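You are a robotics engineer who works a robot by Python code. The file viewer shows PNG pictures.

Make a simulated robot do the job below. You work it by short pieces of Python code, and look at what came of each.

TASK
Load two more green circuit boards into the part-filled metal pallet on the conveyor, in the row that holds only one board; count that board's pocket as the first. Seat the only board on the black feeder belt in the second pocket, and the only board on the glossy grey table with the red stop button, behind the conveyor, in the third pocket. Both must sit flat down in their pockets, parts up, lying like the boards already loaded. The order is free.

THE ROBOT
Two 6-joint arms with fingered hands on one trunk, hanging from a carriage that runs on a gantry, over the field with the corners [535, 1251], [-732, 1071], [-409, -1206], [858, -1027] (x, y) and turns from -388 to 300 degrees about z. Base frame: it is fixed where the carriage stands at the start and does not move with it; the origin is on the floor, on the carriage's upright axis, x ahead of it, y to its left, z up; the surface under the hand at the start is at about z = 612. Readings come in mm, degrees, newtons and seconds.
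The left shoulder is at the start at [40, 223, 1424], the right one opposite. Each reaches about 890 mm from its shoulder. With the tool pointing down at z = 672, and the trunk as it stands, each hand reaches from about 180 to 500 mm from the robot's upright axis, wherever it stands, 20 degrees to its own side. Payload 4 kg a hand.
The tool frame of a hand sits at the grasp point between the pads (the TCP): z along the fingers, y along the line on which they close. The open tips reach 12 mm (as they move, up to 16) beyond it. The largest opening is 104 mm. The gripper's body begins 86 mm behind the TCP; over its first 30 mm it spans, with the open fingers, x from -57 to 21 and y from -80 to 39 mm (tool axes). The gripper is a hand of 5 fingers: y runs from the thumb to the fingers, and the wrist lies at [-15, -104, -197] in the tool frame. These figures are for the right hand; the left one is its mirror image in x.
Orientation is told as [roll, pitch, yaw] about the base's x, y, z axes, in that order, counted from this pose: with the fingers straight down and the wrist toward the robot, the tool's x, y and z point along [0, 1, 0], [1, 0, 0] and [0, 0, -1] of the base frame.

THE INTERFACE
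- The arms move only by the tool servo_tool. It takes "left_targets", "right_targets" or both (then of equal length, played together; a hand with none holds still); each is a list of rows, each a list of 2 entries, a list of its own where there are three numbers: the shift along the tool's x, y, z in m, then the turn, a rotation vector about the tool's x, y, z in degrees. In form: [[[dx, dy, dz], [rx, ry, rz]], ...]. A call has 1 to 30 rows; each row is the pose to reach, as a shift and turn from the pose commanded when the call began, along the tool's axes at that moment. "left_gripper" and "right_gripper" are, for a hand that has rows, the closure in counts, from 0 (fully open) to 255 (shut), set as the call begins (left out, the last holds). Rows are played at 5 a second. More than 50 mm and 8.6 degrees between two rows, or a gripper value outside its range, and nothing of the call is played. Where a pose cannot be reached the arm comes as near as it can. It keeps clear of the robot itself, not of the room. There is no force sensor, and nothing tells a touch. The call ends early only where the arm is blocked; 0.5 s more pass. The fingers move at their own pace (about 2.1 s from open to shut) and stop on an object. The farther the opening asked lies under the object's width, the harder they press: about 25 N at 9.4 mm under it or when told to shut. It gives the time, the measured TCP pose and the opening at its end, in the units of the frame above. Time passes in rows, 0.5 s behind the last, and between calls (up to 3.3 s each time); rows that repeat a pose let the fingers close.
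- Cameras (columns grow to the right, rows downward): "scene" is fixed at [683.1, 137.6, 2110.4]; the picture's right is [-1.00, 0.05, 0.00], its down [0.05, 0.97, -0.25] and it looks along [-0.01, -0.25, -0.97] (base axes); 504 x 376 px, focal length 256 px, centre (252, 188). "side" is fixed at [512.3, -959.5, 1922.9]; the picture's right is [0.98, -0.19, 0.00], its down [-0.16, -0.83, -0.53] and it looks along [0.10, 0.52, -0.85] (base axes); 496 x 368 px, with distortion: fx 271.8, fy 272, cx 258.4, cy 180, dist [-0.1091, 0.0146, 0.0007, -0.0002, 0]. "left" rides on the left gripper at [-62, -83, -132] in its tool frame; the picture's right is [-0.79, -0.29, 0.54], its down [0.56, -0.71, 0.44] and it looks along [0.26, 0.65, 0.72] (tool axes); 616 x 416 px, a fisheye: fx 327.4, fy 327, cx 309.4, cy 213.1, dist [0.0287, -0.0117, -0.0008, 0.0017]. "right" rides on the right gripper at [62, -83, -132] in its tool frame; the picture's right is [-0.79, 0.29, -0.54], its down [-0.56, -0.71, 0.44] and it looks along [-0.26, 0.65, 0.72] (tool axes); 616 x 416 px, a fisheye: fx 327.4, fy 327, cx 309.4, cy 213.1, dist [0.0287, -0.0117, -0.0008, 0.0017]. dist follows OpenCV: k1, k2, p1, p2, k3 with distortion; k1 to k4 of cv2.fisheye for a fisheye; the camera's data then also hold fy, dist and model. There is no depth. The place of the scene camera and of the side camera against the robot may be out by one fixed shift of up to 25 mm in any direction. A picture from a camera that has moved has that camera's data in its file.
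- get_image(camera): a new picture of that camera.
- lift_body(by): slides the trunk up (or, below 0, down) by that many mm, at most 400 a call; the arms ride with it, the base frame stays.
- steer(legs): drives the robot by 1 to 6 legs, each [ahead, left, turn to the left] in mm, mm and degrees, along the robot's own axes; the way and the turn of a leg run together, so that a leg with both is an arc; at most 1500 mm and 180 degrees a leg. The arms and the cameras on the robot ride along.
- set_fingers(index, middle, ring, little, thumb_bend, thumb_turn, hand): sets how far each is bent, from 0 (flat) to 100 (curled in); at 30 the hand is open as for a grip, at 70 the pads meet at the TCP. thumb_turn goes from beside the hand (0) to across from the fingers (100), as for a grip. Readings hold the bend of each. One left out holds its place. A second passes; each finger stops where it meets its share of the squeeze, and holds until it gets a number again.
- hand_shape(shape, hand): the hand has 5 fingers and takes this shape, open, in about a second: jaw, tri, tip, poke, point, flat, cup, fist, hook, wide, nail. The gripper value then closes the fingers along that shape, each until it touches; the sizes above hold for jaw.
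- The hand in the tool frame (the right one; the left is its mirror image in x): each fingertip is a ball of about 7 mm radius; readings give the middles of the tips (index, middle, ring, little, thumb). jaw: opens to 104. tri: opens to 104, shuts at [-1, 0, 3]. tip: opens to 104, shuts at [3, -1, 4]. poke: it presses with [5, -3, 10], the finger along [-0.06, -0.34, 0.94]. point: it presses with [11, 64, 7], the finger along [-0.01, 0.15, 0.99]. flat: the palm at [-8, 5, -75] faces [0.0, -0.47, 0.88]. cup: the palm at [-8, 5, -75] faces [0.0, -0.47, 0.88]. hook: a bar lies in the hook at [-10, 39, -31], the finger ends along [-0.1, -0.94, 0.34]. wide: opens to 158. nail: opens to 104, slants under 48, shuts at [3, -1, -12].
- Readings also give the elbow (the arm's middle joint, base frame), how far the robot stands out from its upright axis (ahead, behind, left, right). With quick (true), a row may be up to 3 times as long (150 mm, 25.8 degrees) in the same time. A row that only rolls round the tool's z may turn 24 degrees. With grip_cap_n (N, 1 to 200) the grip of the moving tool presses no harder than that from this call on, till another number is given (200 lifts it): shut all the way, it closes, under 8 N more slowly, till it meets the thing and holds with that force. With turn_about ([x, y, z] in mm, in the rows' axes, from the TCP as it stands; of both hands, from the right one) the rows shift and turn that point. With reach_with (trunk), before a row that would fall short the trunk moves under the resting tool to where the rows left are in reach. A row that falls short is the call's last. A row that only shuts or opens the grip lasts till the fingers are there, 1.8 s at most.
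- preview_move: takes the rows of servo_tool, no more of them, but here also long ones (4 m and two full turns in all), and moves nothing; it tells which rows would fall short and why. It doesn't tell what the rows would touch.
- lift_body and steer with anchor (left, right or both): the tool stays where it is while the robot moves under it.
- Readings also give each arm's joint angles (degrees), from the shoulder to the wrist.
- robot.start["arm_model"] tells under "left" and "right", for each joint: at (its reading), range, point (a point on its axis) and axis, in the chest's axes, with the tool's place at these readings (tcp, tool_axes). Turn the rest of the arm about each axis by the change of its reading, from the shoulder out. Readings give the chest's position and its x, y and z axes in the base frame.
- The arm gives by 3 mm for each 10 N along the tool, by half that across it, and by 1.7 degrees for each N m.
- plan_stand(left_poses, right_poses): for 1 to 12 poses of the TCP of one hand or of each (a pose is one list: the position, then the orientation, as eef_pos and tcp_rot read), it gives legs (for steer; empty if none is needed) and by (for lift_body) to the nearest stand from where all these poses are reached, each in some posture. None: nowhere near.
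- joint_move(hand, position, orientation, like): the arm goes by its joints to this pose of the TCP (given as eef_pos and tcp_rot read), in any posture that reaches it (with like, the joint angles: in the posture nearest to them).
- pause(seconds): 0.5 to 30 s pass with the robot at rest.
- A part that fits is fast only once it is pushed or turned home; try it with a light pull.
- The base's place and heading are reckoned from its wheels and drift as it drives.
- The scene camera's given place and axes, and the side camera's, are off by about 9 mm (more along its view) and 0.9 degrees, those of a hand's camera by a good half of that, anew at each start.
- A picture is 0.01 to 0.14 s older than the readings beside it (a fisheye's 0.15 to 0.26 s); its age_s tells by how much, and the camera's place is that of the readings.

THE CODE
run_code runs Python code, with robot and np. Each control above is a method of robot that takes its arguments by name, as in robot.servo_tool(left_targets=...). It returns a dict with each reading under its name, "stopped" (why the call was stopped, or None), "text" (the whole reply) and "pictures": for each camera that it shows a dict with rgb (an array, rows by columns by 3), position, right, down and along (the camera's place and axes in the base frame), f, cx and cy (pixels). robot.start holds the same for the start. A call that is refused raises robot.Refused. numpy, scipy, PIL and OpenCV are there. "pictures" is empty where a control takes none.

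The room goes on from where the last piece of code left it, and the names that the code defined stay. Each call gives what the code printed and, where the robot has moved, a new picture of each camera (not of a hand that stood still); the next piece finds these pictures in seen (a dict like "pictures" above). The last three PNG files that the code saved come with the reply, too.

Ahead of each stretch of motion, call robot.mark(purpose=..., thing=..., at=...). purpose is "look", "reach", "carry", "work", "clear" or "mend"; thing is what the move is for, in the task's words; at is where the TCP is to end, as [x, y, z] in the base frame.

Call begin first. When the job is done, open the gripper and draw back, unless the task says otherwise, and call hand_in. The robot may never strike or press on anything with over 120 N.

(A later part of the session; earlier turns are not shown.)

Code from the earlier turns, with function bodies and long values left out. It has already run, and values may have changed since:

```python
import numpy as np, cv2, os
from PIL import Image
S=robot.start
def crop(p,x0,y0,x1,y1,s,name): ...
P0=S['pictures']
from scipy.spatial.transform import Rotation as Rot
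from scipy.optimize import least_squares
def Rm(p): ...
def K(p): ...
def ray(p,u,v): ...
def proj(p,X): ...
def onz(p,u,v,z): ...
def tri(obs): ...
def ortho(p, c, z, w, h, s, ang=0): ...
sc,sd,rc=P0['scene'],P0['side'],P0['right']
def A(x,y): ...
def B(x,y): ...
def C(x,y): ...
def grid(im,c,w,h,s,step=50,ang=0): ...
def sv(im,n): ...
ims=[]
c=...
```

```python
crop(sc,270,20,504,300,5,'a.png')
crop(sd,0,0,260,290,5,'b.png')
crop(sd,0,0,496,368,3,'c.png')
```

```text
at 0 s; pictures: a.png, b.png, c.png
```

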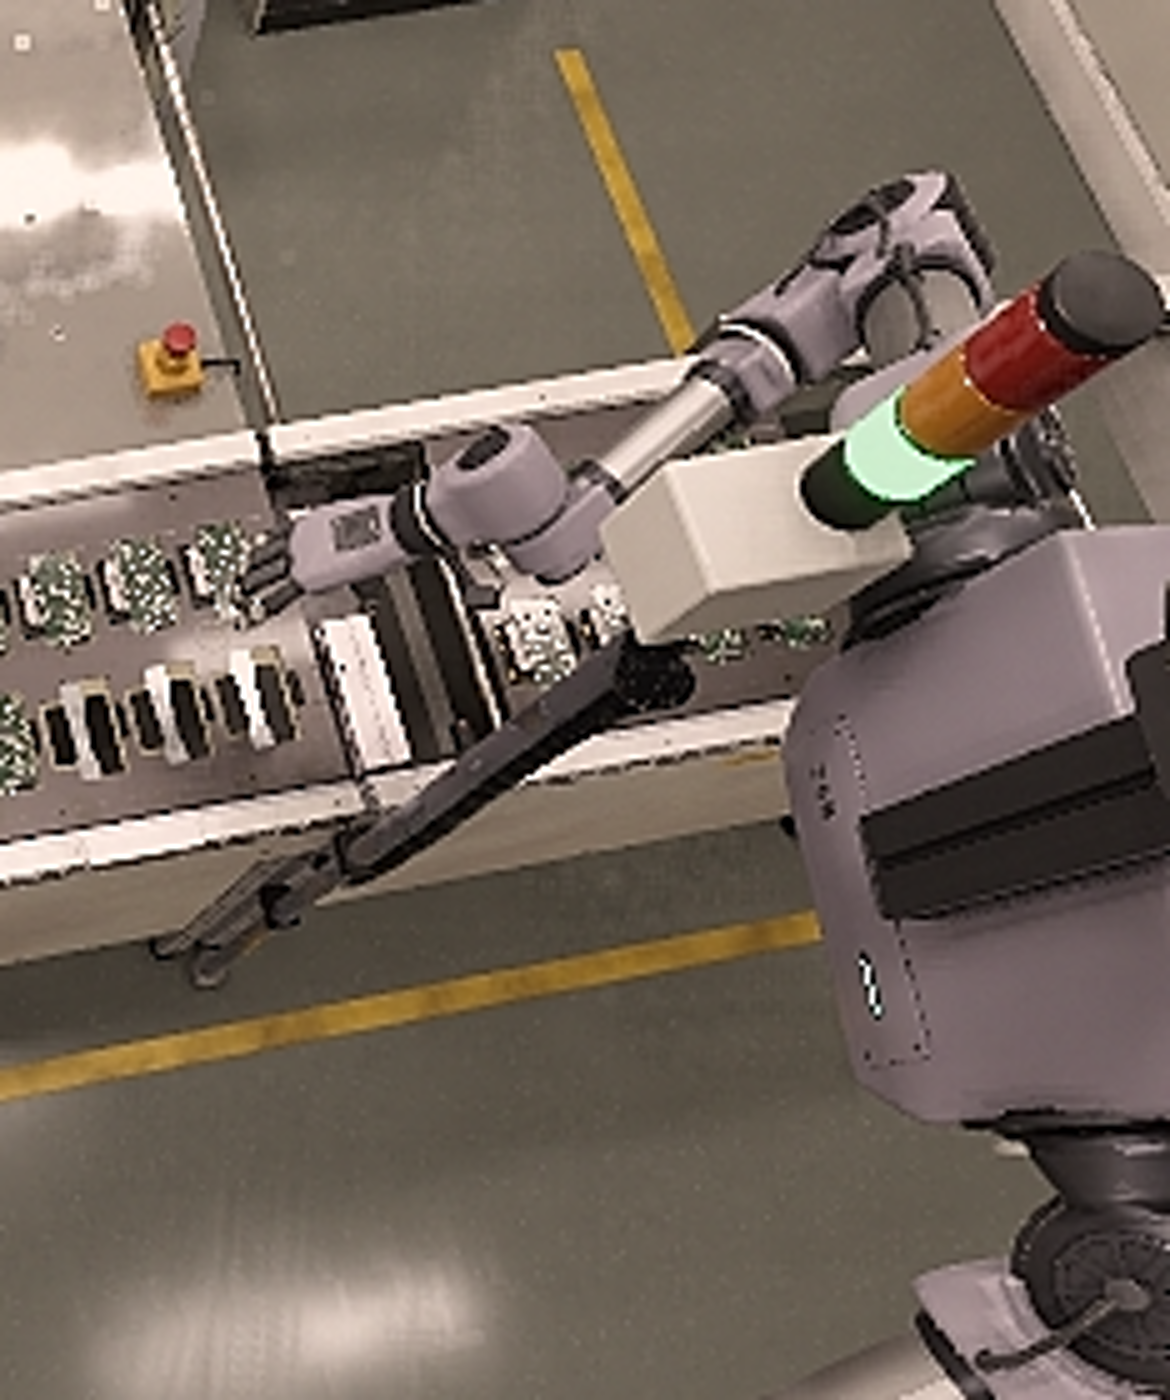

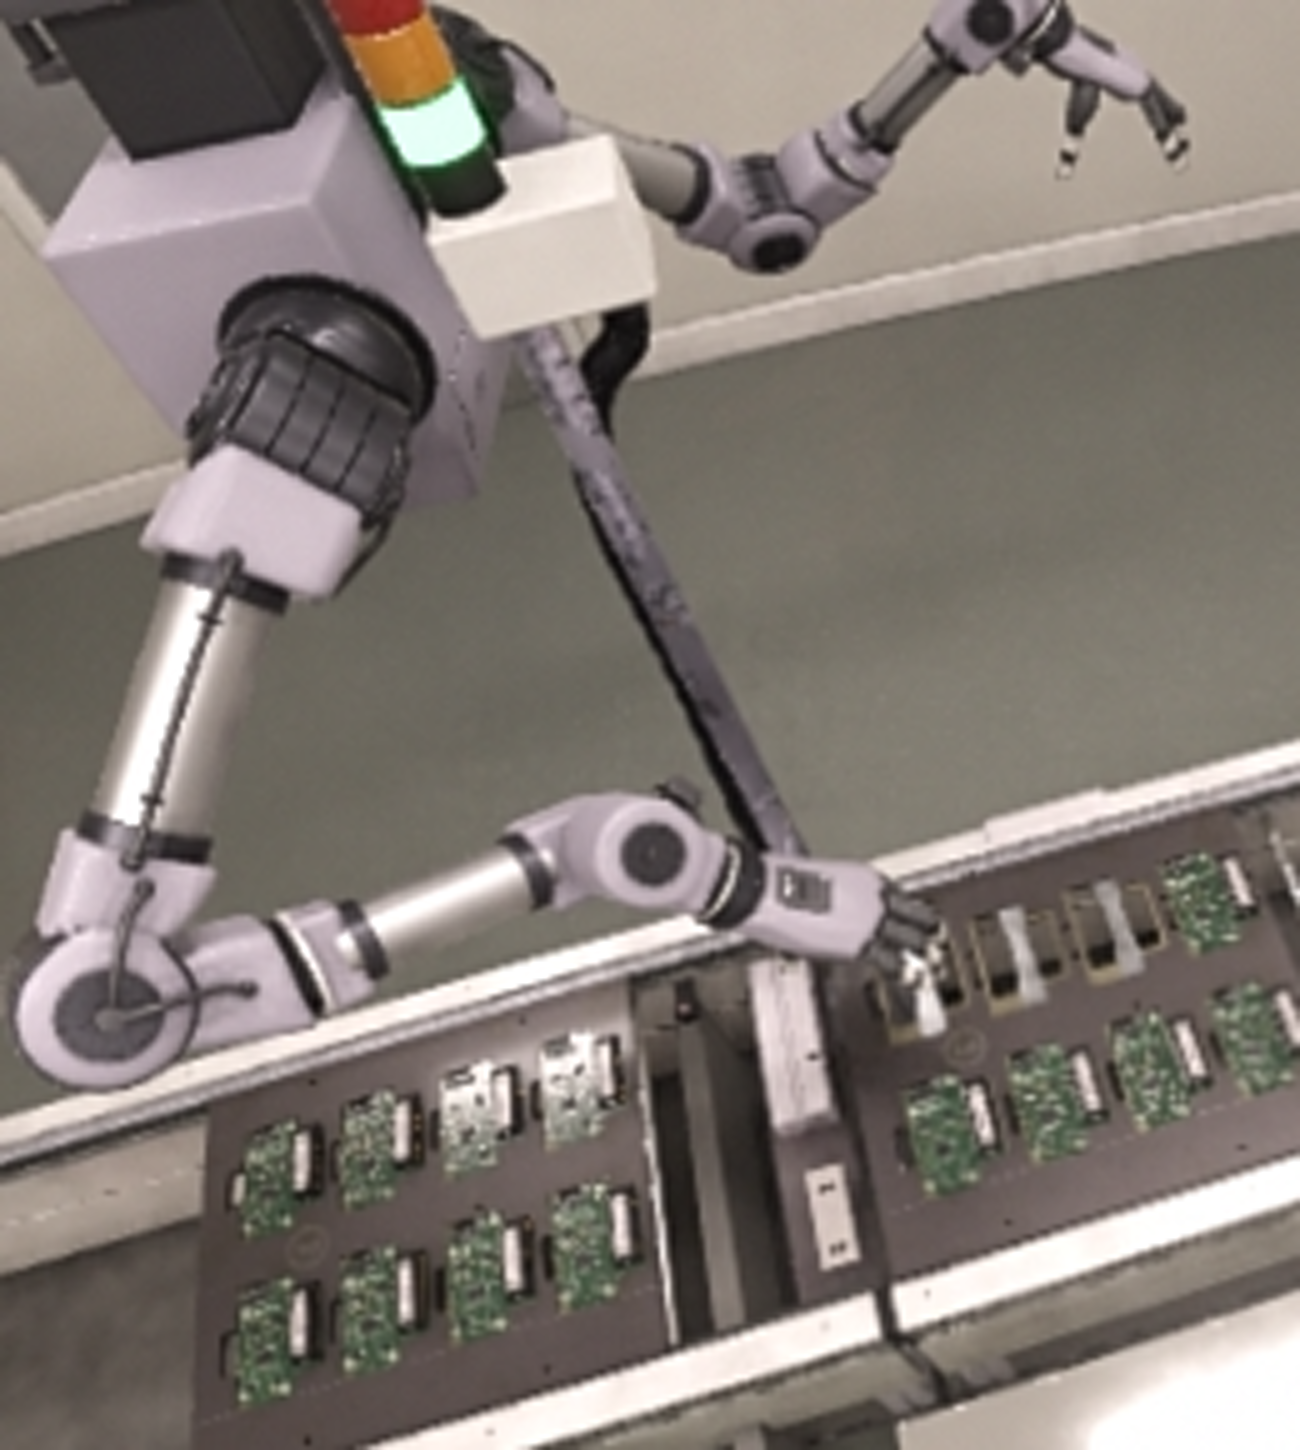

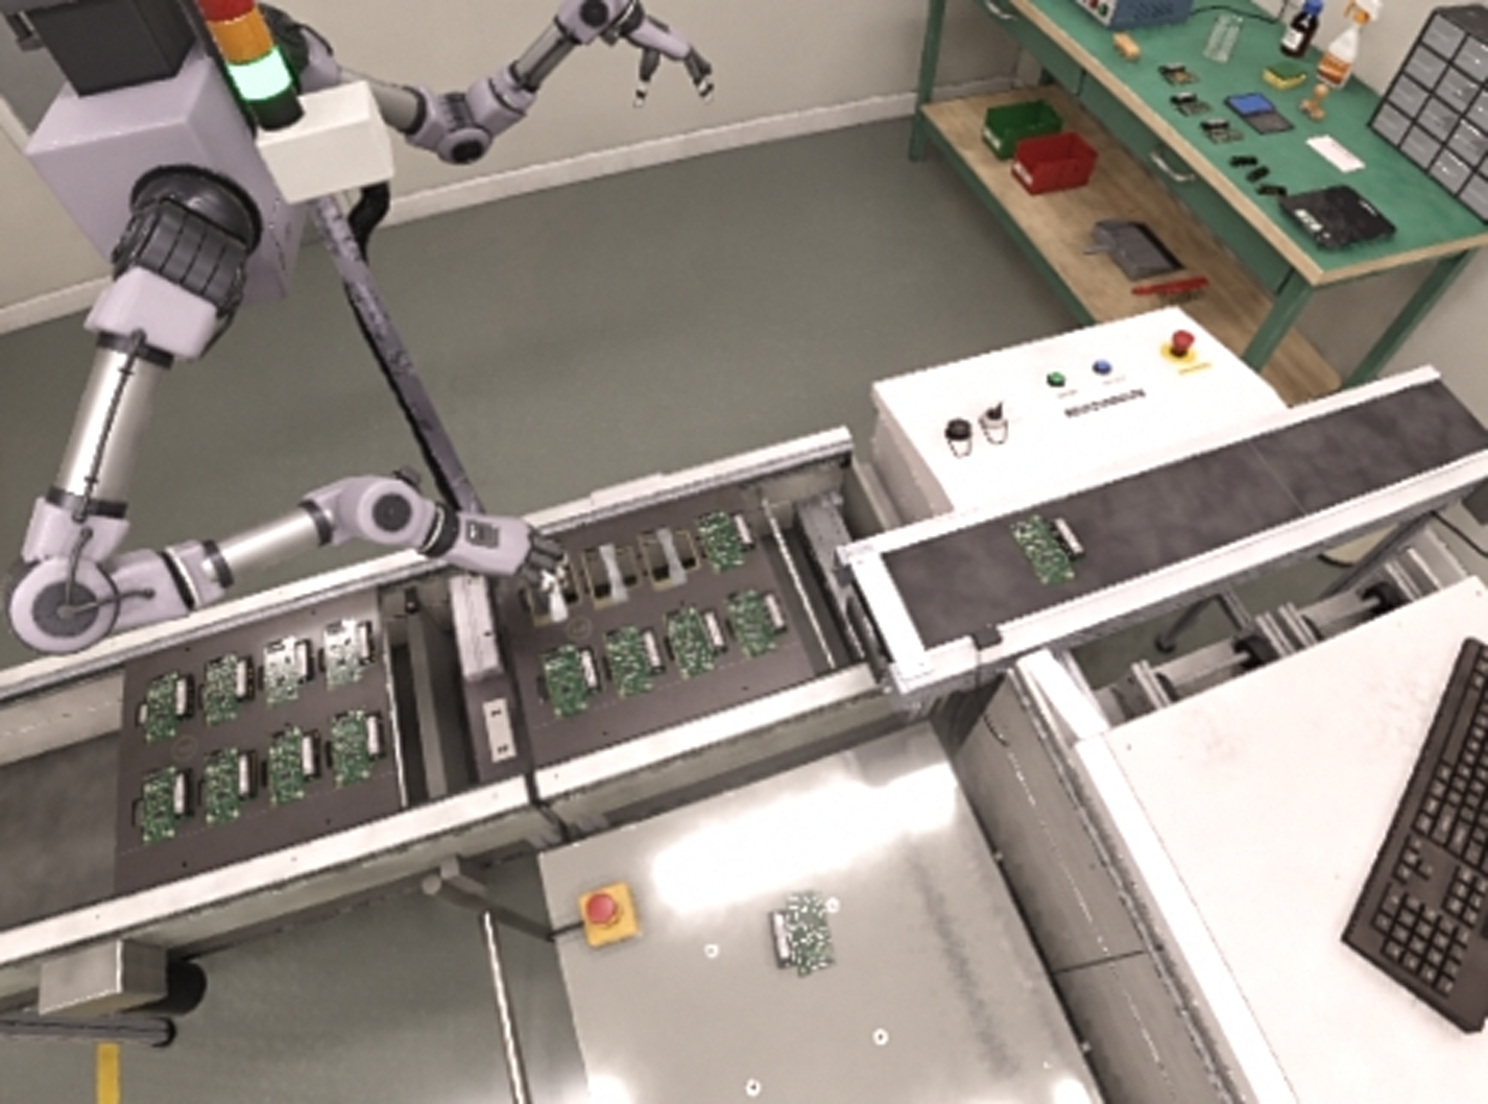

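```python
def A(x,y): return (sc,270+(x+.5)/5-.5,20+(y+.5)/5-.5)
def B(x,y): return (sd,(x+.5)/5-.5,(y+.5)/5-.5)
print('box top +x,-y',tri([A(667,463),B(630,205)]))
print('box top +x,+y',tri([A(712,595),B(610,135)]))
print('box bot +x,-y',tri([A(602,528),B(655,297)]))
print('tower base',tri([A(850,490),B(462,185)]))
print('green',tri([A(900,450),B(437,122)]))
print('pole low',tri([A(362,850),B(800,880)]))
print('pole high',tri([A(625,665),B(545,345)]))
for z in (0,400,850): print(z,onz(*A(205,975),z),onz(*A(170,945),z),onz(*A(362,850),z))
print('wrist',tri([A(485,448),B(652,852)]))
print('elbow',tri([A(880,205),B(108,1018)]))
print('hand tag',tri([A(355,525),B(805,888)]))
print('trunk top corner',tri([A(1062,530),B(312,200)]))
# views at height
c=(550,-450)
sv(grid(ortho(sc,c,860,1800,1500,.7),c,1800,1500,.7,100),'a.png')
sv(grid(ortho(sd,c,860,1800,1500,.7),c,1800,1500,.7,100),'b.png')
crop(sc,0,0,504,376,3,'c.png')
```

```text
box top +x,-y (array([ 283.7, -196.6, 1526.5]), [array([-1.5,  0.4]), array([-1.2, -0.5])])
box top +x,+y (array([ 270.8, -122.7, 1529.2]), [array([ 1.1, -0.2]), array([0.8, 0.3])])
box bot +x,-y (array([ 280.1, -194.5, 1464.8]), [array([ 0.4, -0.1]), array([0.3, 0.1])])
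tower base (array([ 195.9, -172.3, 1538.3]), [array([ 1.3, -0.4]), array([1. , 0.4])])
green (array([ 198.6, -172.2, 1575.1]), [array([ 1.4, -0.5]), array([1. , 0.5])])
pole low (array([ 186.8, -169.5,  821.1]), [array([ 2.3, -0.1]), array([2.4, 0.2])])
pole high (array([ 209.5, -143.8, 1399.3]), [array([10.9, -2.5]), array([9.4, 2.7])])
0 [ 181.  -164.1    0. ] [ 234.1 -217.3    0. ] [-109.3 -364.9    0. ]
400 [ 276.1 -106.9  400. ] [ 319.2 -150.   400. ] [  40.9 -269.7  400. ]
850 [383.2 -42.6 850. ] [414.9 -74.3 850. ] [ 209.9 -162.5  850. ]
wrist (array([ 197.3, -402.3, 1205.8]), [array([ 0.7, -0.1]), array([0.8, 0.1])])
elbow (array([ -72.5, -529.4, 1307.7]), [array([-0.3,  0.1]), array([-0.3, -0. ])])
hand tag (array([ 272.3, -387.1, 1115.9]), [array([ 0.8, -0.1]), array([1. , 0.1])])
trunk top corner (array([  97., -146., 1535.]), [array([-0.2,  0. ]), array([-0.1, -0.1])])
at 0 s; pictures: a.png, b.png, c.png
```

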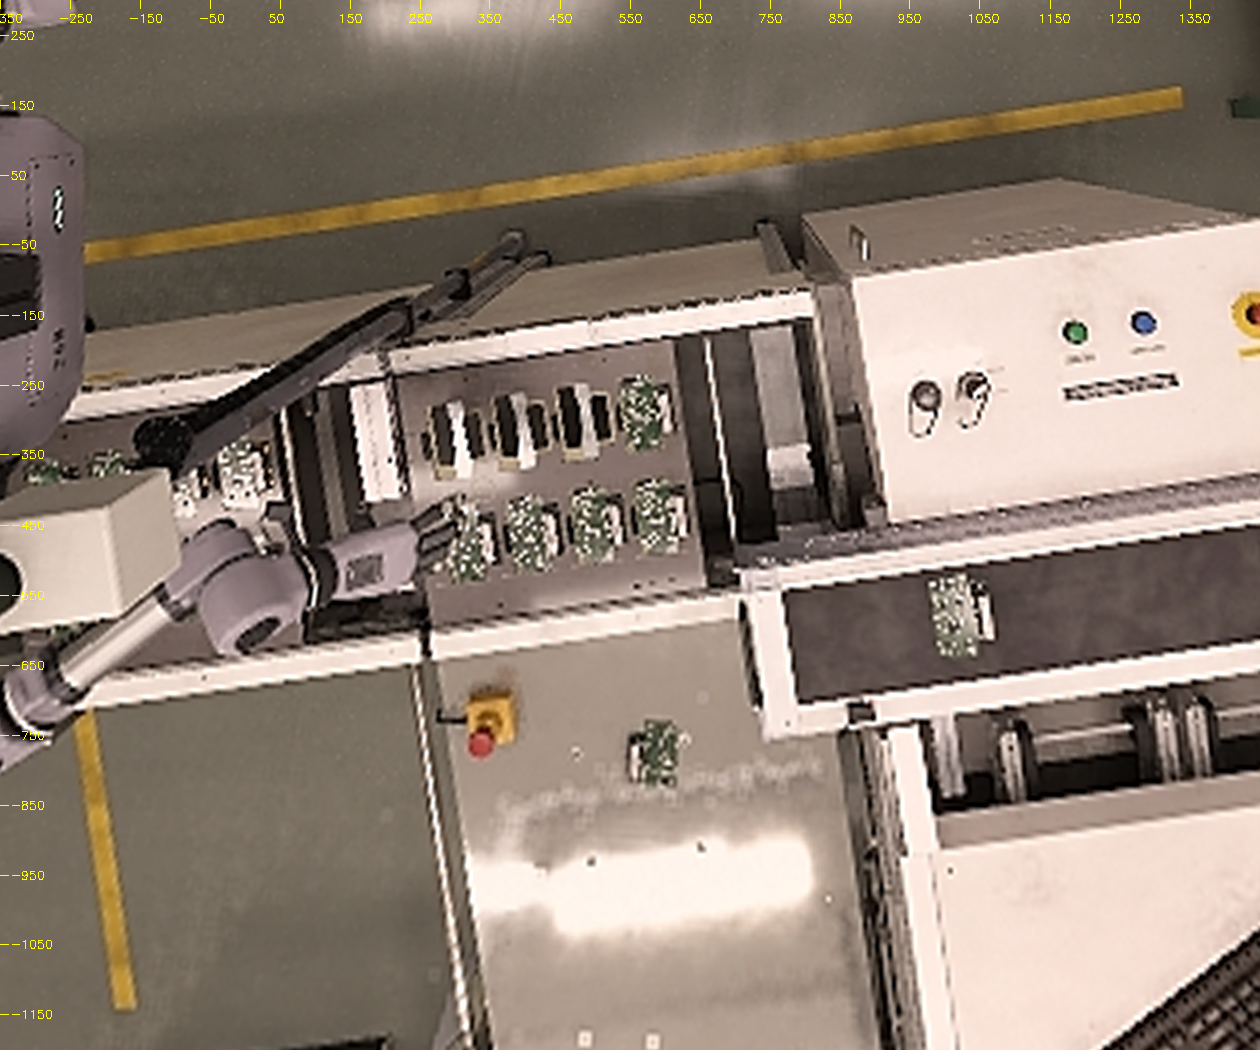

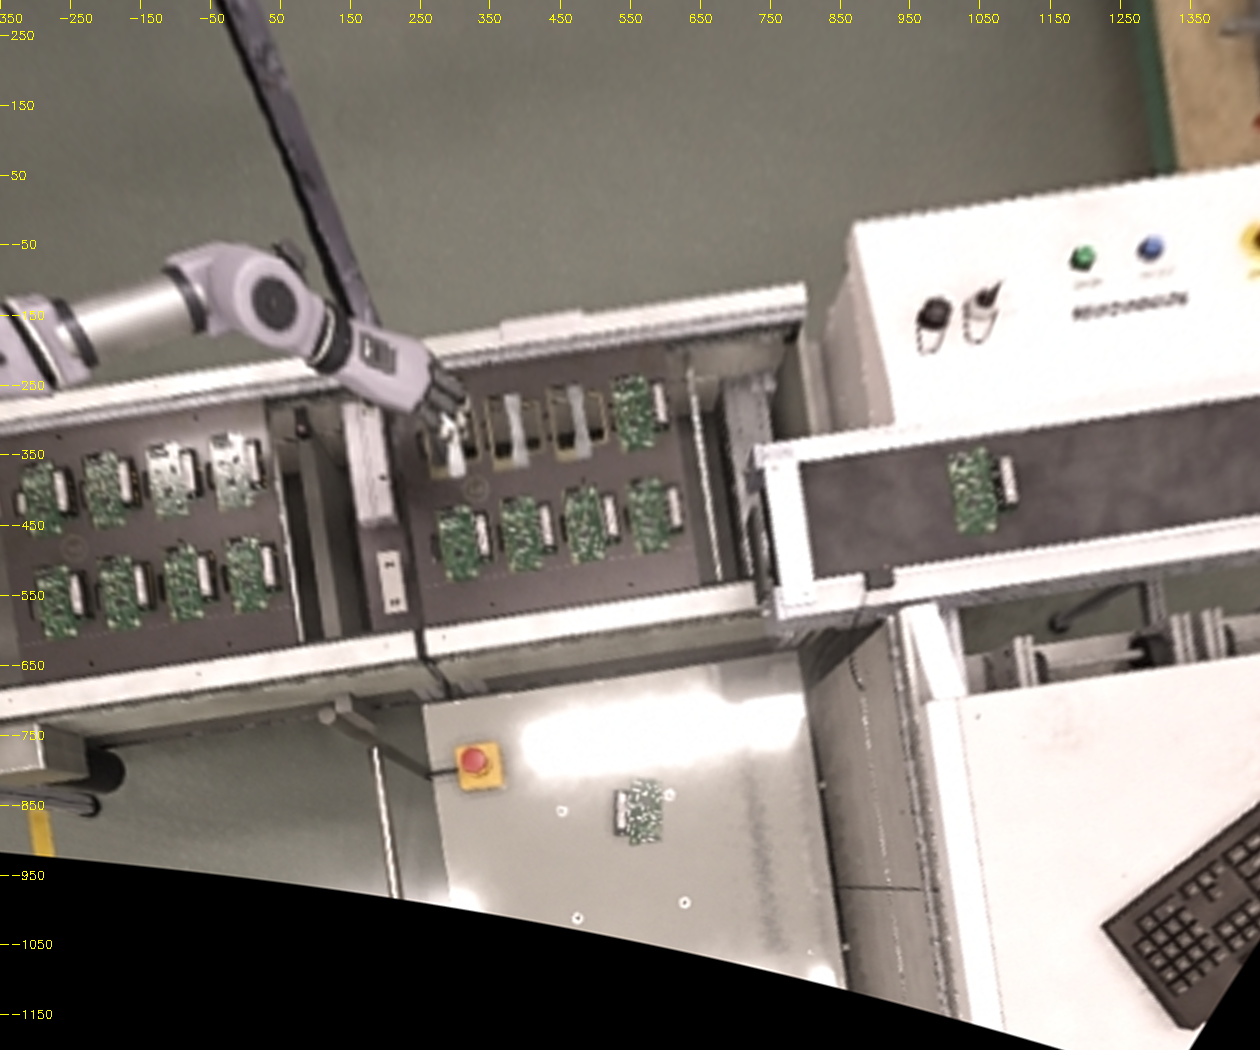

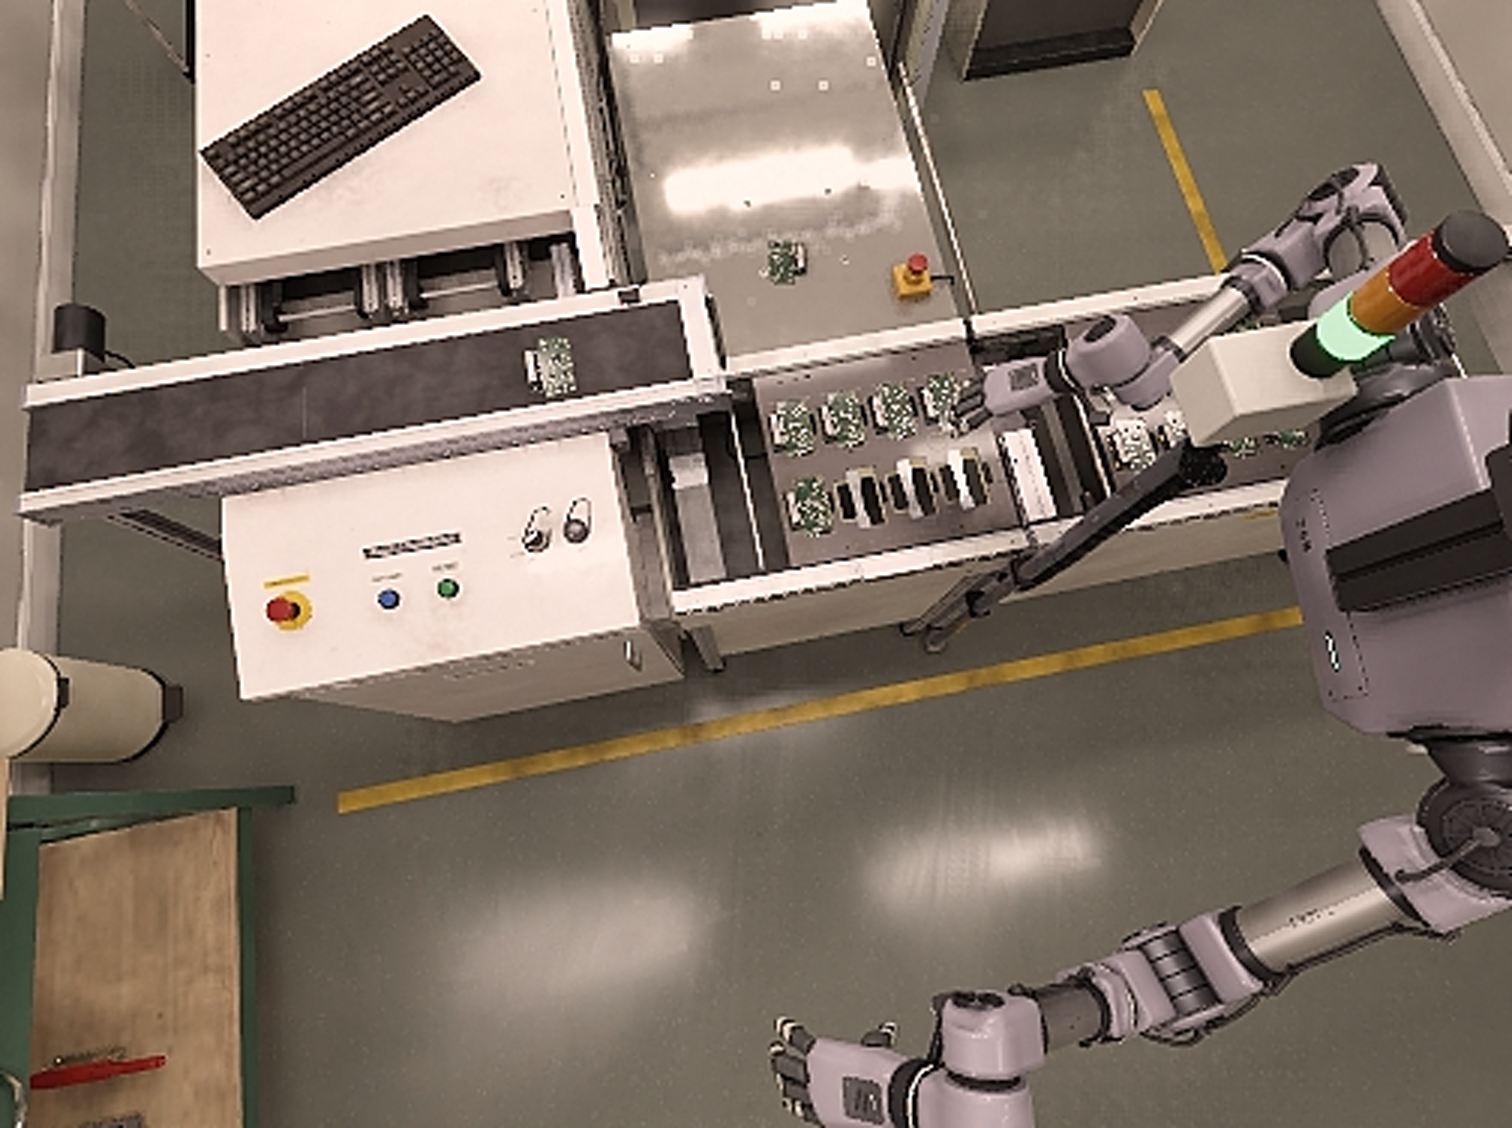

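```python
AM=S['arm_model']
R0=np.array([[0,1,0],[1,0,0],[0,0,-1.]]).T
def Rtool(rpy): return Rot.from_euler('xyz',rpy,degrees=True).as_matrix()@R0
def Rz(a): return Rot.from_euler('z',a,degrees=True).as_matrix()
def rod(ax,a):
    k=np.array([[0,-ax[2],ax[1]],[ax[2],0,-ax[0]],[-ax[1],ax[0],0]]);return np.eye(3)+np.sin(a)*k+(1-np.cos(a))*k@k
def fk(q,side='right'):
    m=AM[side];R=np.eye(3);t=np.zeros(3);pts=[]
    for i in range(7):
        p=np.array(m['point'][i]);ax=np.array(m['axis'][i])
        pts.append(R@p+t)
        if np.linalg.norm(ax)>0.5:
            r=rod(ax/np.linalg.norm(ax),np.radians(q[i]-m['at'][i]))
            t=R@(p-r@p)+t;R=R@r
    return R@np.array(m['tcp'])+t,R@np.array(m['tool_axes']).T,np.array(pts)
J=[0,1,3,4,5,6]
RNG=np.array(AM['right']['range'])
def ik(p,R,stand,q0,side='right'):
    # stand: x,y,heading,chest z
    Rb=Rz(stand[2]);pc=Rb.T@(np.array(p)-[stand[0],stand[1],stand[3]]);Rc=Rb.T@R
    def f(x):
        q=np.zeros(7);q[J]=x;a,b,_=fk(q,side)
        return np.r_[a-pc,200*Rot.from_matrix(b@Rc.T).as_rotvec()]
    x0=np.clip(np.array(q0)[J],RNG[J,0]+.01,RNG[J,1]-.01)
    r=least_squares(f,x0,bounds=(RNG[J,0],RNG[J,1]),max_nfev=60,xtol=1e-5,ftol=1e-5)
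    q=np.zeros(7);q[J]=r.x
    return q,np.linalg.norm(r.fun)
def ikall(p,R,stand,side='right'):
    out=[]
    for a in ([0,30,0,80],[-40,60,0,110]):
      for w in ([0,-50,0],[0,50,0],[120,50,-120],[-120,50,120],[100,-50,100],[-100,-50,-100],[100,-50,-100],[-100,-50,100]):
        q,e=ik(p,R,stand,a+w,side)
        if e<2 and not any(np.abs(q-o).max()<3 for o in out): out.append(q)
    return out
qR0=np.array(S['right_joint angles']);qL0=np.array(S['left_joint angles'])
print(fk(qR0)[0])
T={'belt':([990,-478,1018],7),'p2':([487,-295,852],8),'p3':([395,-308,852],8),'tabA':([525,-855,755],178)}
import time
for st in ([300,-600,70,1424],[300,-700,60,1424],[250,-750,45,1424],[350,-750,80,1424]):
    print(st)
    for k,(p,y) in T.items():
        print('  ',k,[list(np.round(q[J]).astype(int)) for q in ikall(p,Rtool([0,0,y]),st)])
```

```text
[ 265.1 -363.1 -442.8]
[300, -600, 70, 1424]
   belt []
   p2 []
   p3 []
   tabA [[np.int64(-63), np.int64(22), np.int64(97), np.int64(64), np.int64(-54), np.int64(-138)], [np.int64(-61), np.int64(26), np.int64(73), np.int64(-95), np.int64(49), np.int64(14)]]
[300, -700, 60, 1424]
   belt [[np.int64(18), np.int64(21), np.int64(89), np.int64(-8), np.int64(-83), np.int64(50)]]
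   p2 []
   p3 []
   tabA [[np.int64(-48), np.int64(16), np.int64(104), np.int64(48), np.int64(-76), np.int64(-128)], [np.int64(-46), np.int64(27), np.int64(84), np.int64(-116), np.int64(65), np.int64(35)]]
[250, -750, 45, 1424]
   belt [[np.int64(48), np.int64(0), np.int64(43), np.int64(-25), np.int64(-62), np.int64(44)]]
   p2 []
   p3 []
   tabA [[np.int64(-25), np.int64(10), np.int64(97), np.int64(36), np.int64(-98), np.int64(-134)], [np.int64(-24), np.int64(23), np.int64(80), np.int64(-131), np.int64(87), np.int64(34)]]
[350, -750, 80, 1424]
   belt [[np.int64(-15), np.int64(52), np.int64(109), np.int64(13), np.int64(-86), np.int64(90)], [np.int64(-55), np.int64(104), np.int64(112), np.int64(31), np.int64(-59), np.int64(140)], [np.int64(-57), np.int64(123), np.int64(96), np.int64(-125), np.int64(43), np.int64(-47)]]
   p2 []
   p3 []
   tabA [[np.int64(-57), np.int64(4), np.int64(106), np.int64(46), np.int64(-62), np.int64(-122)], [np.int64(-55), np.int64(15), np.int64(85), np.int64(-112), np.int64(50), np.int64(39)]]
at 0 s; pictures: none, as the robot has not moved
```

```python
def rodb(ax,a):
    k=np.array([[0,-ax[2],ax[1]],[ax[2],0,-ax[0]],[-ax[1],ax[0],0]])
    return np.eye(3)+np.sin(a)[:,None,None]*k+(1-np.cos(a))[:,None,None]*(k@k)
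def fkb(Q,side='right'):
    m=AM[side];n=len(Q);R=np.tile(np.eye(3),(n,1,1));t=np.zeros((n,3));pts=[];axs=[]
    for i in range(7):
        p=np.array(m['point'][i]);ax=np.array(m['axis'][i])
        pts.append(R@p+t)
        if i!=2:
            ax=ax/np.linalg.norm(ax);axs.append(R@ax)
            r=rodb(ax,np.radians(Q[:,i]-m['at'][i]))
            t=np.einsum('nij,nj->ni',R,p-r@p)+t;R=R@r
    return R@np.array(m['tcp'])+t,R@np.array(m['tool_axes']).T,np.stack(pts,1),np.stack(axs,1)
def Rzb(a): return rodb(np.array([0,0,1.]),np.radians(a))
def ikb(p,R,ST,Q0,side='right',it=30):
    Rb=Rzb(ST[:,2]);pc=np.einsum('nji,nj->ni',Rb,p-ST[:,[0,1,3]]);Rc=Rb.transpose(0,2,1)@R
    Q=Q0.astype(float).copy()
    for k in range(it):
        a,b,pts,axs=fkb(Q,side)
        e=np.c_[pc-a,200*Rot.from_matrix(Rc@b.transpose(0,2,1)).as_rotvec()]
        Jv=np.cross(axs,a[:,None]-pts[:,J]);Jm=np.concatenate([Jv,200*axs],2).transpose(0,2,1)
        lam=(30 if k<it-10 else 5)**2
        d=np.linalg.solve(Jm.transpose(0,2,1)@Jm+lam*np.eye(6),np.einsum('nij,ni->nj',Jm,e)[...,None])[...,0]
        d=np.degrees(d);d/=np.maximum(1,np.abs(d).max(1,keepdims=True)/25)
        Q[:,J]=np.clip(Q[:,J]+d,RNG[J,0],RNG[J,1])
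    return Q,np.linalg.norm(e,axis=1)
# body spheres
def body(Q,ST,side):
    a,b,pts,_=fkb(Q,side);L=[];r=[]
    def seg(p,q,rad,n):
        for s in np.linspace(0,1,n): L.append(p+(q-p)*s);r.append(rad)
    seg(pts[:,1],pts[:,2],75,2);seg(pts[:,2],pts[:,3],55,6);seg(pts[:,3],pts[:,4],65,2)
    m=AM[side];
    seg(pts[:,4],pts[:,5],50,5);seg(pts[:,5],pts[:,5],85,1)
    sx=1 if side=='right' else -1
    seg(pts[:,6],a+b@np.array([-15*sx,0,-60.]),60,3);seg(a+b@np.array([62*sx,-83,-132.]),a+b@np.array([62*sx,-83,-132.]),35,1)
    L=np.stack(L,1);L=np.einsum('nij,nkj->nki',Rzb(ST[:,2]),L)+ST[:,None,[0,1,3]]
    return L,np.array(r)
def trunkpts(ST):
    g=np.array([[x,y,z] for x in(-110,0,115) for y in(-155,-80,0,80,155) for z in(-200,-100,0,110)]+[[x,y,z] for x in(-190,-100,0,100) for y in(-70,0,70) for z in(200,300,400)],float)
    return np.einsum('nij,kj->nki',Rzb(ST[:,2]),g)+ST[:,None,[0,1,3]],np.zeros(len(g))
BOX={'pole':([175,-155],[30,35],0,1450),'lbox':([190,-155],[80,42],1440,1530),'tower':([180,-160],[35,35],1500,1760),
 'belt':([1270,-455],[565,95],930,1030),'mach':([1220,-1100],[330,400],0,1080),'railF':([150,-212],[650,18],0,880),'railB':([205,-608],[650,18],0,880),'stop':([310,-775],[35,35],0,835),'panel':([1150,-250],[330,180],0,960)}
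def bdist(L,r,names=None):
    out={}
    R8=Rz(8)
    for k,(c,h,z0,z1) in BOX.items():
        if names and k not in names: continue
        d=np.abs((L-np.array([c[0],c[1],(z0+z1)/2]))@R8)-np.array([h[0],h[1],(z1-z0)/2])
        out[k]=(np.linalg.norm(np.maximum(d,0),axis=-1)+np.minimum(d.max(-1),0)-r).min(-1)
    return out
def clr(L,r,names=None): return np.min(list(bdist(L,r,names).values()),0)
POLE=['pole','lbox','tower']
st0=np.array([[0,0,0,1424.]])
print(bdist(*body(qR0[None],st0,'right'),POLE),bdist(*trunkpts(st0),POLE))
G=np.array([[x,y,h,z] for x in range(-100,800,75) for y in range(-1050,400,75) for h in range(-180,180,15) for z in (1424,1500)],float)
okT=clr(*trunkpts(G))>50
G=G[okT];print(len(G))
t0=time.time();SOL={}
for k,(p,y) in T.items():
    Rb=Rzb(G[:,2]);sh=G[:,[0,1,3]]+Rb@np.array([40,-223,0.]);w=np.array(p)+Rtool([0,0,y])@np.array([-15,-104,-197.])
    idx=np.where(np.linalg.norm(sh-w,axis=1)<690)[0]
    Q,e=ikb(np.array(p,float),Rtool([0,0,y]),G[idx],np.tile([0,30,0,90,0,-60,0],(len(idx),1)))
    c=clr(*body(Q,G[idx],'right'))
    mar=np.minimum(Q[:,J]-RNG[J,0],RNG[J,1]-Q[:,J]).min(1)
    ok=(e<2)&(c>15)&(mar>5)
    QQ=np.full((len(G),7),np.nan);QQ[idx[ok]]=Q[ok];SOL[k]=QQ
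    print(k,ok.sum(),time.time()-t0)
def both(*ks):
    m=np.all([~np.isnan(SOL[k][:,0]) for k in ks],0);return np.where(m)[0]
for ks in (('belt','p2'),('tabA','p3'),('belt','p2','p3','tabA')):
    i=both(*ks);print(ks,len(i))
    for h in np.unique(G[i,2]):
        j=i[G[i,2]==h];print('  h',h,len(j),'x',G[j,0].min(),G[j,0].max(),'y',G[j,1].min(),G[j,1].max())
```

```text
{'pole': array([39.]), 'lbox': array([4.8]), 'tower': array([60.9])} {'pole': array([29.4]), 'lbox': array([4.]), 'tower': array([28.7])}
9347
belt 0 1.6561498641967773
p2 1030 3.782158374786377
p3 911 5.745280027389526
tabA 840 7.673659086227417
('belt', 'p2') 0
('tabA', 'p3') 104
  h -180.0 5 x 350.0 650.0 y -1050.0 -900.0
  h -165.0 1 x 275.0 275.0 y -1050.0 -1050.0
  h -150.0 4 x 575.0 650.0 y -975.0 -900.0
  h -135.0 2 x 650.0 650.0 y -975.0 -900.0
  h -120.0 1 x 725.0 725.0 y -825.0 -825.0
  h 75.0 7 x -25.0 50.0 y -825.0 -600.0
  h 90.0 17 x -25.0 200.0 y -900.0 -675.0
  h 105.0 18 x -25.0 350.0 y -900.0 -600.0
  h 120.0 16 x 50.0 425.0 y -975.0 -750.0
  h 135.0 12 x 50.0 425.0 y -1050.0 -825.0
  h 150.0 14 x 125.0 500.0 y -1050.0 -825.0
  h 165.0 7 x 275.0 500.0 y -1050.0 -900.0
('belt', 'p2', 'p3', 'tabA') 0
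at 0 s; pictures: none, as the robot has not moved
```

```python
print('box -x corners',onz(*B(430,233),1528),onz(*A(910,552),1528),onz(*B(485,338),1465))
print('trunk corners',onz(*B(45,255),1535),onz(*B(312,200),1535),onz(*B(355,92),1535))
print('trunk bottom',[onz(*B(475,497),z) for z in (1150,1200,1250)],[onz(*A(925,1122),z) for z in (1300,1400,1535)])
print('machine',tri([(sc,569/3,211/3),(sd,1108/3,735/3)]),'belt end',tri([(sc,703/3,280/3),(sd,900/3,692/3)]),tri([(sc,724/3,378/3),(sd,838/3,549/3)]))
print('panel',tri([(sc,638/3,624/3),(sd,875/3,385/3)]),'rail',tri([(sc,673/3,606/3),(sd,848/3,430/3)]),'railB',tri([(sc,968/3,319/3),(sd,530/3,795/3)]))
for k in ['belt']:
    p,y=T[k]
    Rb=Rzb(G[:,2]);sh=G[:,[0,1,3]]+Rb@np.array([40,-223,0.]);w=np.array(p)+Rtool([0,0,y])@np.array([-15,-104,-197.])
    idx=np.where(np.linalg.norm(sh-w,axis=1)<690)[0]
    Q,e=ikb(np.array(p,float),Rtool([0,0,y]),G[idx],np.tile([0,30,0,90,0,-60,0],(len(idx),1)))
    L,r=body(Q,G[idx],'right');c=clr(L[:,:-4],r[:-4])
    mar=np.minimum(Q[:,J]-RNG[J,0],RNG[J,1]-Q[:,J]).min(1)
    ok=(e<2)&(c>15)&(mar>5)
    QQ=np.full((len(G),7),np.nan);QQ[idx[ok]]=Q[ok];SOL[k]=QQ
for ks in (('belt',),('belt','p2'),('belt','p2','p3','tabA')):
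    i=both(*ks);print(ks,len(i))
    for h in np.unique(G[i,2]):
        j=i[G[i,2]==h];print('  h',h,len(j),'x',G[j,0].min(),G[j,0].max(),'y',G[j,1].min(),G[j,1].max())
```

```text
box -x corners [ 174.3 -196.  1528. ] [ 168.9 -141.2 1528. ] [ 179. -207. 1465.]
trunk corners [ -68.5 -145.4 1535. ] [  97.3 -146.3 1535. ] [  91.9  -12.8 1535. ]
trunk bottom [array([ -20.2,   65.1, 1150. ]), array([  14.2,   -1.2, 1200. ]), array([  48.7,  -67.5, 1250. ])] [array([  54. ,  134.6, 1300. ]), array([ 131.7,  135. , 1400. ]), array([ 236.5,  135.5, 1535. ])]
machine (array([ 941.3, -749.1, 1046.2]), [array([0.9, 0.4]), array([ 1.4, -0.2])]) belt end (array([ 730.1, -637.5, 1008.7]), [array([0.6, 0.1]), array([ 0.8, -0.1])]) (array([ 700.1, -444. , 1033.9]), [array([1. , 0.2]), array([ 1.2, -0.1])])
panel (array([854.7, -84.6, 925.1]), [array([0.6, 0.1]), array([ 0.6, -0.1])]) rail (array([ 804.5, -122.9,  866.2]), [array([0.7, 0.1]), array([ 0.7, -0.1])]) railB (array([ 254.1, -634.1,  865.7]), [array([ 0.5, -0.1]), array([0.7, 0. ])])
('belt',) 539
  h -60.0 4 x 650.0 725.0 y 75.0 150.0
  h -45.0 18 x 575.0 725.0 y -75.0 225.0
  h -30.0 34 x 500.0 725.0 y -150.0 225.0
  h -15.0 47 x 425.0 725.0 y -150.0 300.0
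  h 0.0 40 x 425.0 725.0 y -300.0 300.0
  h 15.0 38 x 200.0 725.0 y -525.0 300.0
  h 30.0 37 x 200.0 650.0 y -675.0 225.0
  h 45.0 56 x 125.0 650.0 y -825.0 150.0
  h 60.0 72 x 50.0 650.0 y -975.0 -375.0
  h 75.0 74 x 50.0 650.0 y -1050.0 -375.0
  h 90.0 57 x 50.0 725.0 y -1050.0 -450.0
  h 105.0 37 x 125.0 725.0 y -1050.0 -675.0
  h 120.0 19 x 200.0 725.0 y -1050.0 -675.0
  h 135.0 6 x 275.0 725.0 y -1050.0 -750.0
('belt', 'p2') 54
  h -60.0 3 x 650.0 725.0 y 75.0 150.0
  h -45.0 4 x 725.0 725.0 y 0.0 225.0
  h -30.0 5 x 650.0 725.0 y 75.0 225.0
  h -15.0 4 x 650.0 725.0 y 150.0 300.0
  h 0.0 2 x 575.0 650.0 y 225.0 225.0
  h 60.0 4 x 50.0 125.0 y -525.0 -375.0
  h 75.0 12 x 50.0 200.0 y -750.0 -375.0
  h 90.0 16 x 50.0 275.0 y -900.0 -450.0
  h 105.0 3 x 125.0 200.0 y -825.0 -750.0
  h 120.0 1 x 200.0 200.0 y -900.0 -900.0
('belt', 'p2', 'p3', 'tabA') 11
  h 75.0 1 x 50.0 50.0 y -600.0 -600.0
  h 90.0 7 x 50.0 200.0 y -825.0 -675.0
  h 105.0 2 x 125.0 200.0 y -825.0 -825.0
  h 120.0 1 x 200.0 200.0 y -900.0 -900.0
at 0 s; pictures: none, as the robot has not moved
```

```python
BOX['lbox']=([208,-162],[58,42],1440,1530)
BOX['belt']=([1250,-465],[565,100],900,1030)
WP=[([985,-478,1018],7),([985,-478,1100],7),([700,-400,1100],8),([487,-295,980],8),([487,-295,860],8),([487,-295,980],8),([500,-550,980],90),([525,-855,900],178),([525,-855,760],178),([525,-855,950],178),([450,-600,980],90),([395,-308,960],8),([395,-308,860],8)]
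G=np.array([[x,y,h,z] for x in range(0,300,30) for y in range(-900,-550,30) for h in range(70,116,8) for z in (1350,1424,1480)],float)
def dense(WP,n=3):
    out=[WP[0]]
    for (p,y),(p2,y2) in zip(WP,WP[1:]):
        for s in np.arange(1,n+1)/n: out.append((np.array(p)*(1-s)+np.array(p2)*s,y*(1-s)+y2*s))
    return out
Q=np.tile([0,30,0,90,0,-60,50.],(len(G),1));alive=np.arange(len(G));MAR=np.full(len(G),999.);CL=np.full(len(G),999.);SV=np.full(len(G),999.)
for i,(p,y) in enumerate(dense(WP)):
    q,e=ikb(np.array(p,float),Rtool([0,0,y]),G[alive],Q[alive],it=30 if i==0 else 16);Q[alive]=q
    L,r=body(q,G[alive],'right');c=np.minimum(clr(L[:,:-4],r[:-4]),clr(L,r,POLE))
    mar=np.minimum(q[:,J]-RNG[J,0],RNG[J,1]-q[:,J]).min(1)
    MAR[alive]=np.minimum(MAR[alive],mar);CL[alive]=np.minimum(CL[alive],c);SV[alive]=np.minimum(SV[alive],np.abs(q[:,5]))
    alive=alive[e<2]
    print(i,len(alive),end='; ')
    if len(alive)==0:break
o=alive[np.argsort(-np.minimum(MAR[alive],CL[alive]/3))][:20]
for i in o: print(G[i],MAR[i].round(),CL[i].round(),SV[i].round())
print('wall',onz(sc,1380/3,20/3,0),onz(sc,1500/3,200/3,0),'cabinet',onz(sc,968/3,78/3,0),onz(sc,1133/3,55/3,0))
r=robot.plan_stand(right_poses=[[985,-478,1018,0,0,7],[487,-295,860,0,0,8],[525,-855,760,0,0,178]]);print(r)
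```

```text
0 619; 1 515; 2 430; 3 382; 4 332; 5 313; 6 294; 7 262; 8 203; 9 139; 10 138; 11 131; 12 114; 13 114; 14 114; 15 114; 16 102; 17 102; 18 82; 19 39; 20 16; 21 8; 22 8; 23 8; 24 8; 25 8; 26 8; 27 0; wall [-1618.9 -2276.4     0. ] [-1819.3 -1521.9     0. ] cabinet [ -149.4 -2095.2     0. ] [ -729.2 -2165.8     0. ]
{'stopped': None, 'text': 'legs: None\nby: None', 'legs': None, 'by': None, 'pictures': {}}
at 0 s; pictures: scene, side
```

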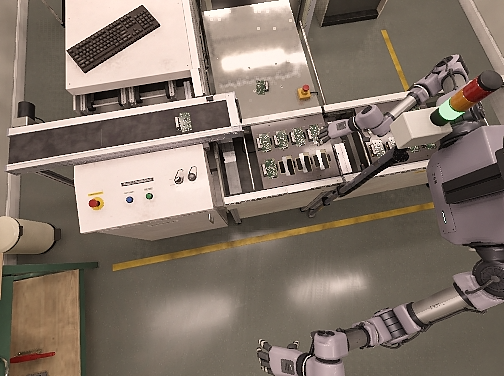

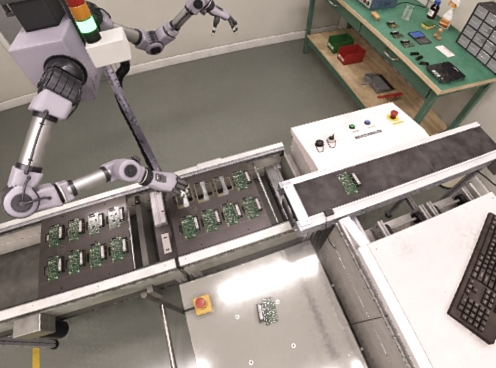

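```python
def search(WP,G,n=3,seed=[0,30,0,90,0,-60,0.],top=12):
    Q=np.tile(seed,(len(G),1)).astype(float);alive=np.arange(len(G));MAR=np.full(len(G),999.);CL=np.full(len(G),999.);SV=np.full(len(G),999.)
    for i,(p,y) in enumerate(dense(WP,n)):
        q,e=ikb(np.array(p,float),Rtool([0,0,y]),G[alive],Q[alive],it=30 if i==0 else 16);Q[alive]=q
        L,r=body(q,G[alive],'right');c=np.minimum(clr(L[:,:-4],r[:-4]),clr(L,r,POLE))
        mar=np.minimum(q[:,J]-RNG[J,0],RNG[J,1]-q[:,J]).min(1)
        MAR[alive]=np.minimum(MAR[alive],mar);CL[alive]=np.minimum(CL[alive],c);SV[alive]=np.minimum(SV[alive],np.abs(q[:,5]))
        alive=alive[e<2]
        if len(alive)==0: print('none at',i);return
    o=alive[np.argsort(-np.minimum(np.minimum(MAR[alive],CL[alive]/3),SV[alive]))][:top]
    print(len(alive))
    for i in o: print(G[i],'margin',MAR[i].round(),'clear',CL[i].round(),'q5',SV[i].round(),Q[i].round())
G=np.array([[x,y,h,z] for x in range(0,400,40) for y in range(-900,-400,40) for h in range(60,121,10) for z in (1350,1424,1490)],float);G=G[clr(*trunkpts(G))>80]
search([([985,-478,1018],7),([985,-478,1100],7),([700,-400,1100],8),([487,-295,980],8),([487,-295,860],8)],G)
G=np.array([[x,y,h,z] for x in range(-120,520,40) for y in range(-1080,-500,40) for h in range(70,171,10) for z in (1350,1424,1490)],float);G=G[clr(*trunkpts(G))>80]
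search([([525,-855,760],178),([525,-855,900],178),([470,-650,960],130),([395,-308,960],8),([395,-308,860],8)],G)
search([([525,-855,760],178),([525,-855,950],178)],G)
```

```text
55
[ 160. -820.   90. 1490.] margin 13.0 clear 100.0 q5 53.0 [ 26.  -4.   0.  36. -45. -65. 105.]
[ 120. -740.   80. 1490.] margin 12.0 clear 100.0 q5 48.0 [ 16.  -8.   0.  49. -49. -64.  96.]
[ 120. -700.   80. 1490.] margin 12.0 clear 100.0 q5 49.0 [  9.  -8.   0.  60. -49. -65.  92.]
[  80. -740.   80. 1424.] margin 12.0 clear 100.0 q5 49.0 [ 14.  -5.   0.  66. -42. -73.  83.]
[ 120. -820.   80. 1424.] margin 11.0 clear 100.0 q5 50.0 [ 30.  -9.   0.  42. -48. -69.  93.]
[ 200. -820.   90. 1490.] margin 10.0 clear 100.0 q5 59.0 [ 26.  -8.   0.  35. -49. -67. 108.]
[ 120. -860.   90. 1424.] margin 10.0 clear 100.0 q5 48.0 [ 30.  -1.   0.  43. -39. -72.  95.]
[ 160. -900.   90. 1424.] margin 10.0 clear 100.0 q5 58.0 [ 43.  -4.   0.  19. -44. -66. 105.]
[  80. -580.   70. 1490.] margin 9.0 clear 100.0 q5 43.0 [ -4.  -9.   0.  75. -48. -60.  81.]
[  80. -620.   70. 1490.] margin 9.0 clear 100.0 q5 38.0 [  3. -10.   0.  67. -50. -60.  83.]
[ 120. -780.   80. 1424.] margin 9.0 clear 100.0 q5 58.0 [ 21.  -9.   0.  56. -47. -72.  88.]
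[ 160. -860.   80. 1424.] margin 8.0 clear 100.0 q5 58.0 [ 42. -12.   0.  19. -52. -65. 104.]
8
[-120. -840.   70. 1350.] margin 17.0 clear 84.0 q5 50.0 [ 48.  -5.   0.  25. -42. -62.  82.]
[ -40. -800.   70. 1424.] margin 10.0 clear 84.0 q5 32.0 [ 34. -10.   0.  34. -50. -62.  89.]
[  40. -800.   80. 1490.] margin 6.0 clear 84.0 q5 18.0 [ 27.  -9.   0.  32. -52. -61. 103.]
[  80. -800.   80. 1490.] margin 4.0 clear 84.0 q5 21.0 [ 27. -12.   0.  32. -55. -63. 105.]
[  40. -760.   70. 1490.] margin 3.0 clear 84.0 q5 41.0 [ 26. -15.   0.  31. -60. -58. 101.]
[ 120. -800.   80. 1490.] margin 3.0 clear 84.0 q5 29.0 [ 27. -16.   0.  30. -58. -64. 109.]
[  40. -720.   70. 1490.] margin 3.0 clear 84.0 q5 26.0 [ 16. -16.   0.  46. -59. -60.  94.]
[  40. -840.   70. 1424.] margin 2.0 clear 84.0 q5 46.0 [ 46. -17.   0.   8. -58. -59. 106.]
413
[   80. -1000.    80.  1490.] margin 35.0 clear 129.0 q5 70.0 [-30.  57.   0. 106.  90. -70. -98.]
[   80. -1080.    90.  1490.] margin 33.0 clear 129.0 q5 61.0 [-33.  63.   0. 101.  99. -61. -97.]
[  120. -1080.    90.  1490.] margin 33.0 clear 129.0 q5 61.0 [-33.  58.   0. 108.  91. -61. -90.]
[  120. -1000.    80.  1490.] margin 32.0 clear 129.0 q5 71.0 [-31.  52.   0. 112.  84. -71. -92.]
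[  120. -1040.    80.  1490.] margin 32.0 clear 129.0 q5 77.0 [-22.  45.   0. 108.  79. -80. -91.]
[   80. -1040.    80.  1490.] margin 31.0 clear 129.0 q5 78.0 [-20.  49.   0. 102.  84. -80. -96.]
[   80. -1040.    80.  1424.] margin 31.0 clear 129.0 q5 67.0 [-29.  68.   0. 113.  99. -67. -90.]
[  160. -1080.    90.  1490.] margin 31.0 clear 129.0 q5 64.0 [-33.  52.   0. 113.  83. -64. -84.]
[  160. -1040.    80.  1490.] margin 30.0 clear 129.0 q5 77.0 [-23.  39.   0. 113.  73. -83. -87.]
[   40. -1040.    80.  1424.] margin 30.0 clear 129.0 q5 70.0 [-26.  70.   0. 105. 103. -70. -97.]
[   40. -1000.    80.  1490.] margin 30.0 clear 129.0 q5 72.0 [ -27.   59.    0.   99.   95.  -72. -104.]
[ 120. -920.   70. 1490.] margin 29.0 clear 129.0 q5 80.0 [-30.  47.   0. 114.  78. -80. -97.]
at 0 s; pictures: none, as the robot has not moved
```

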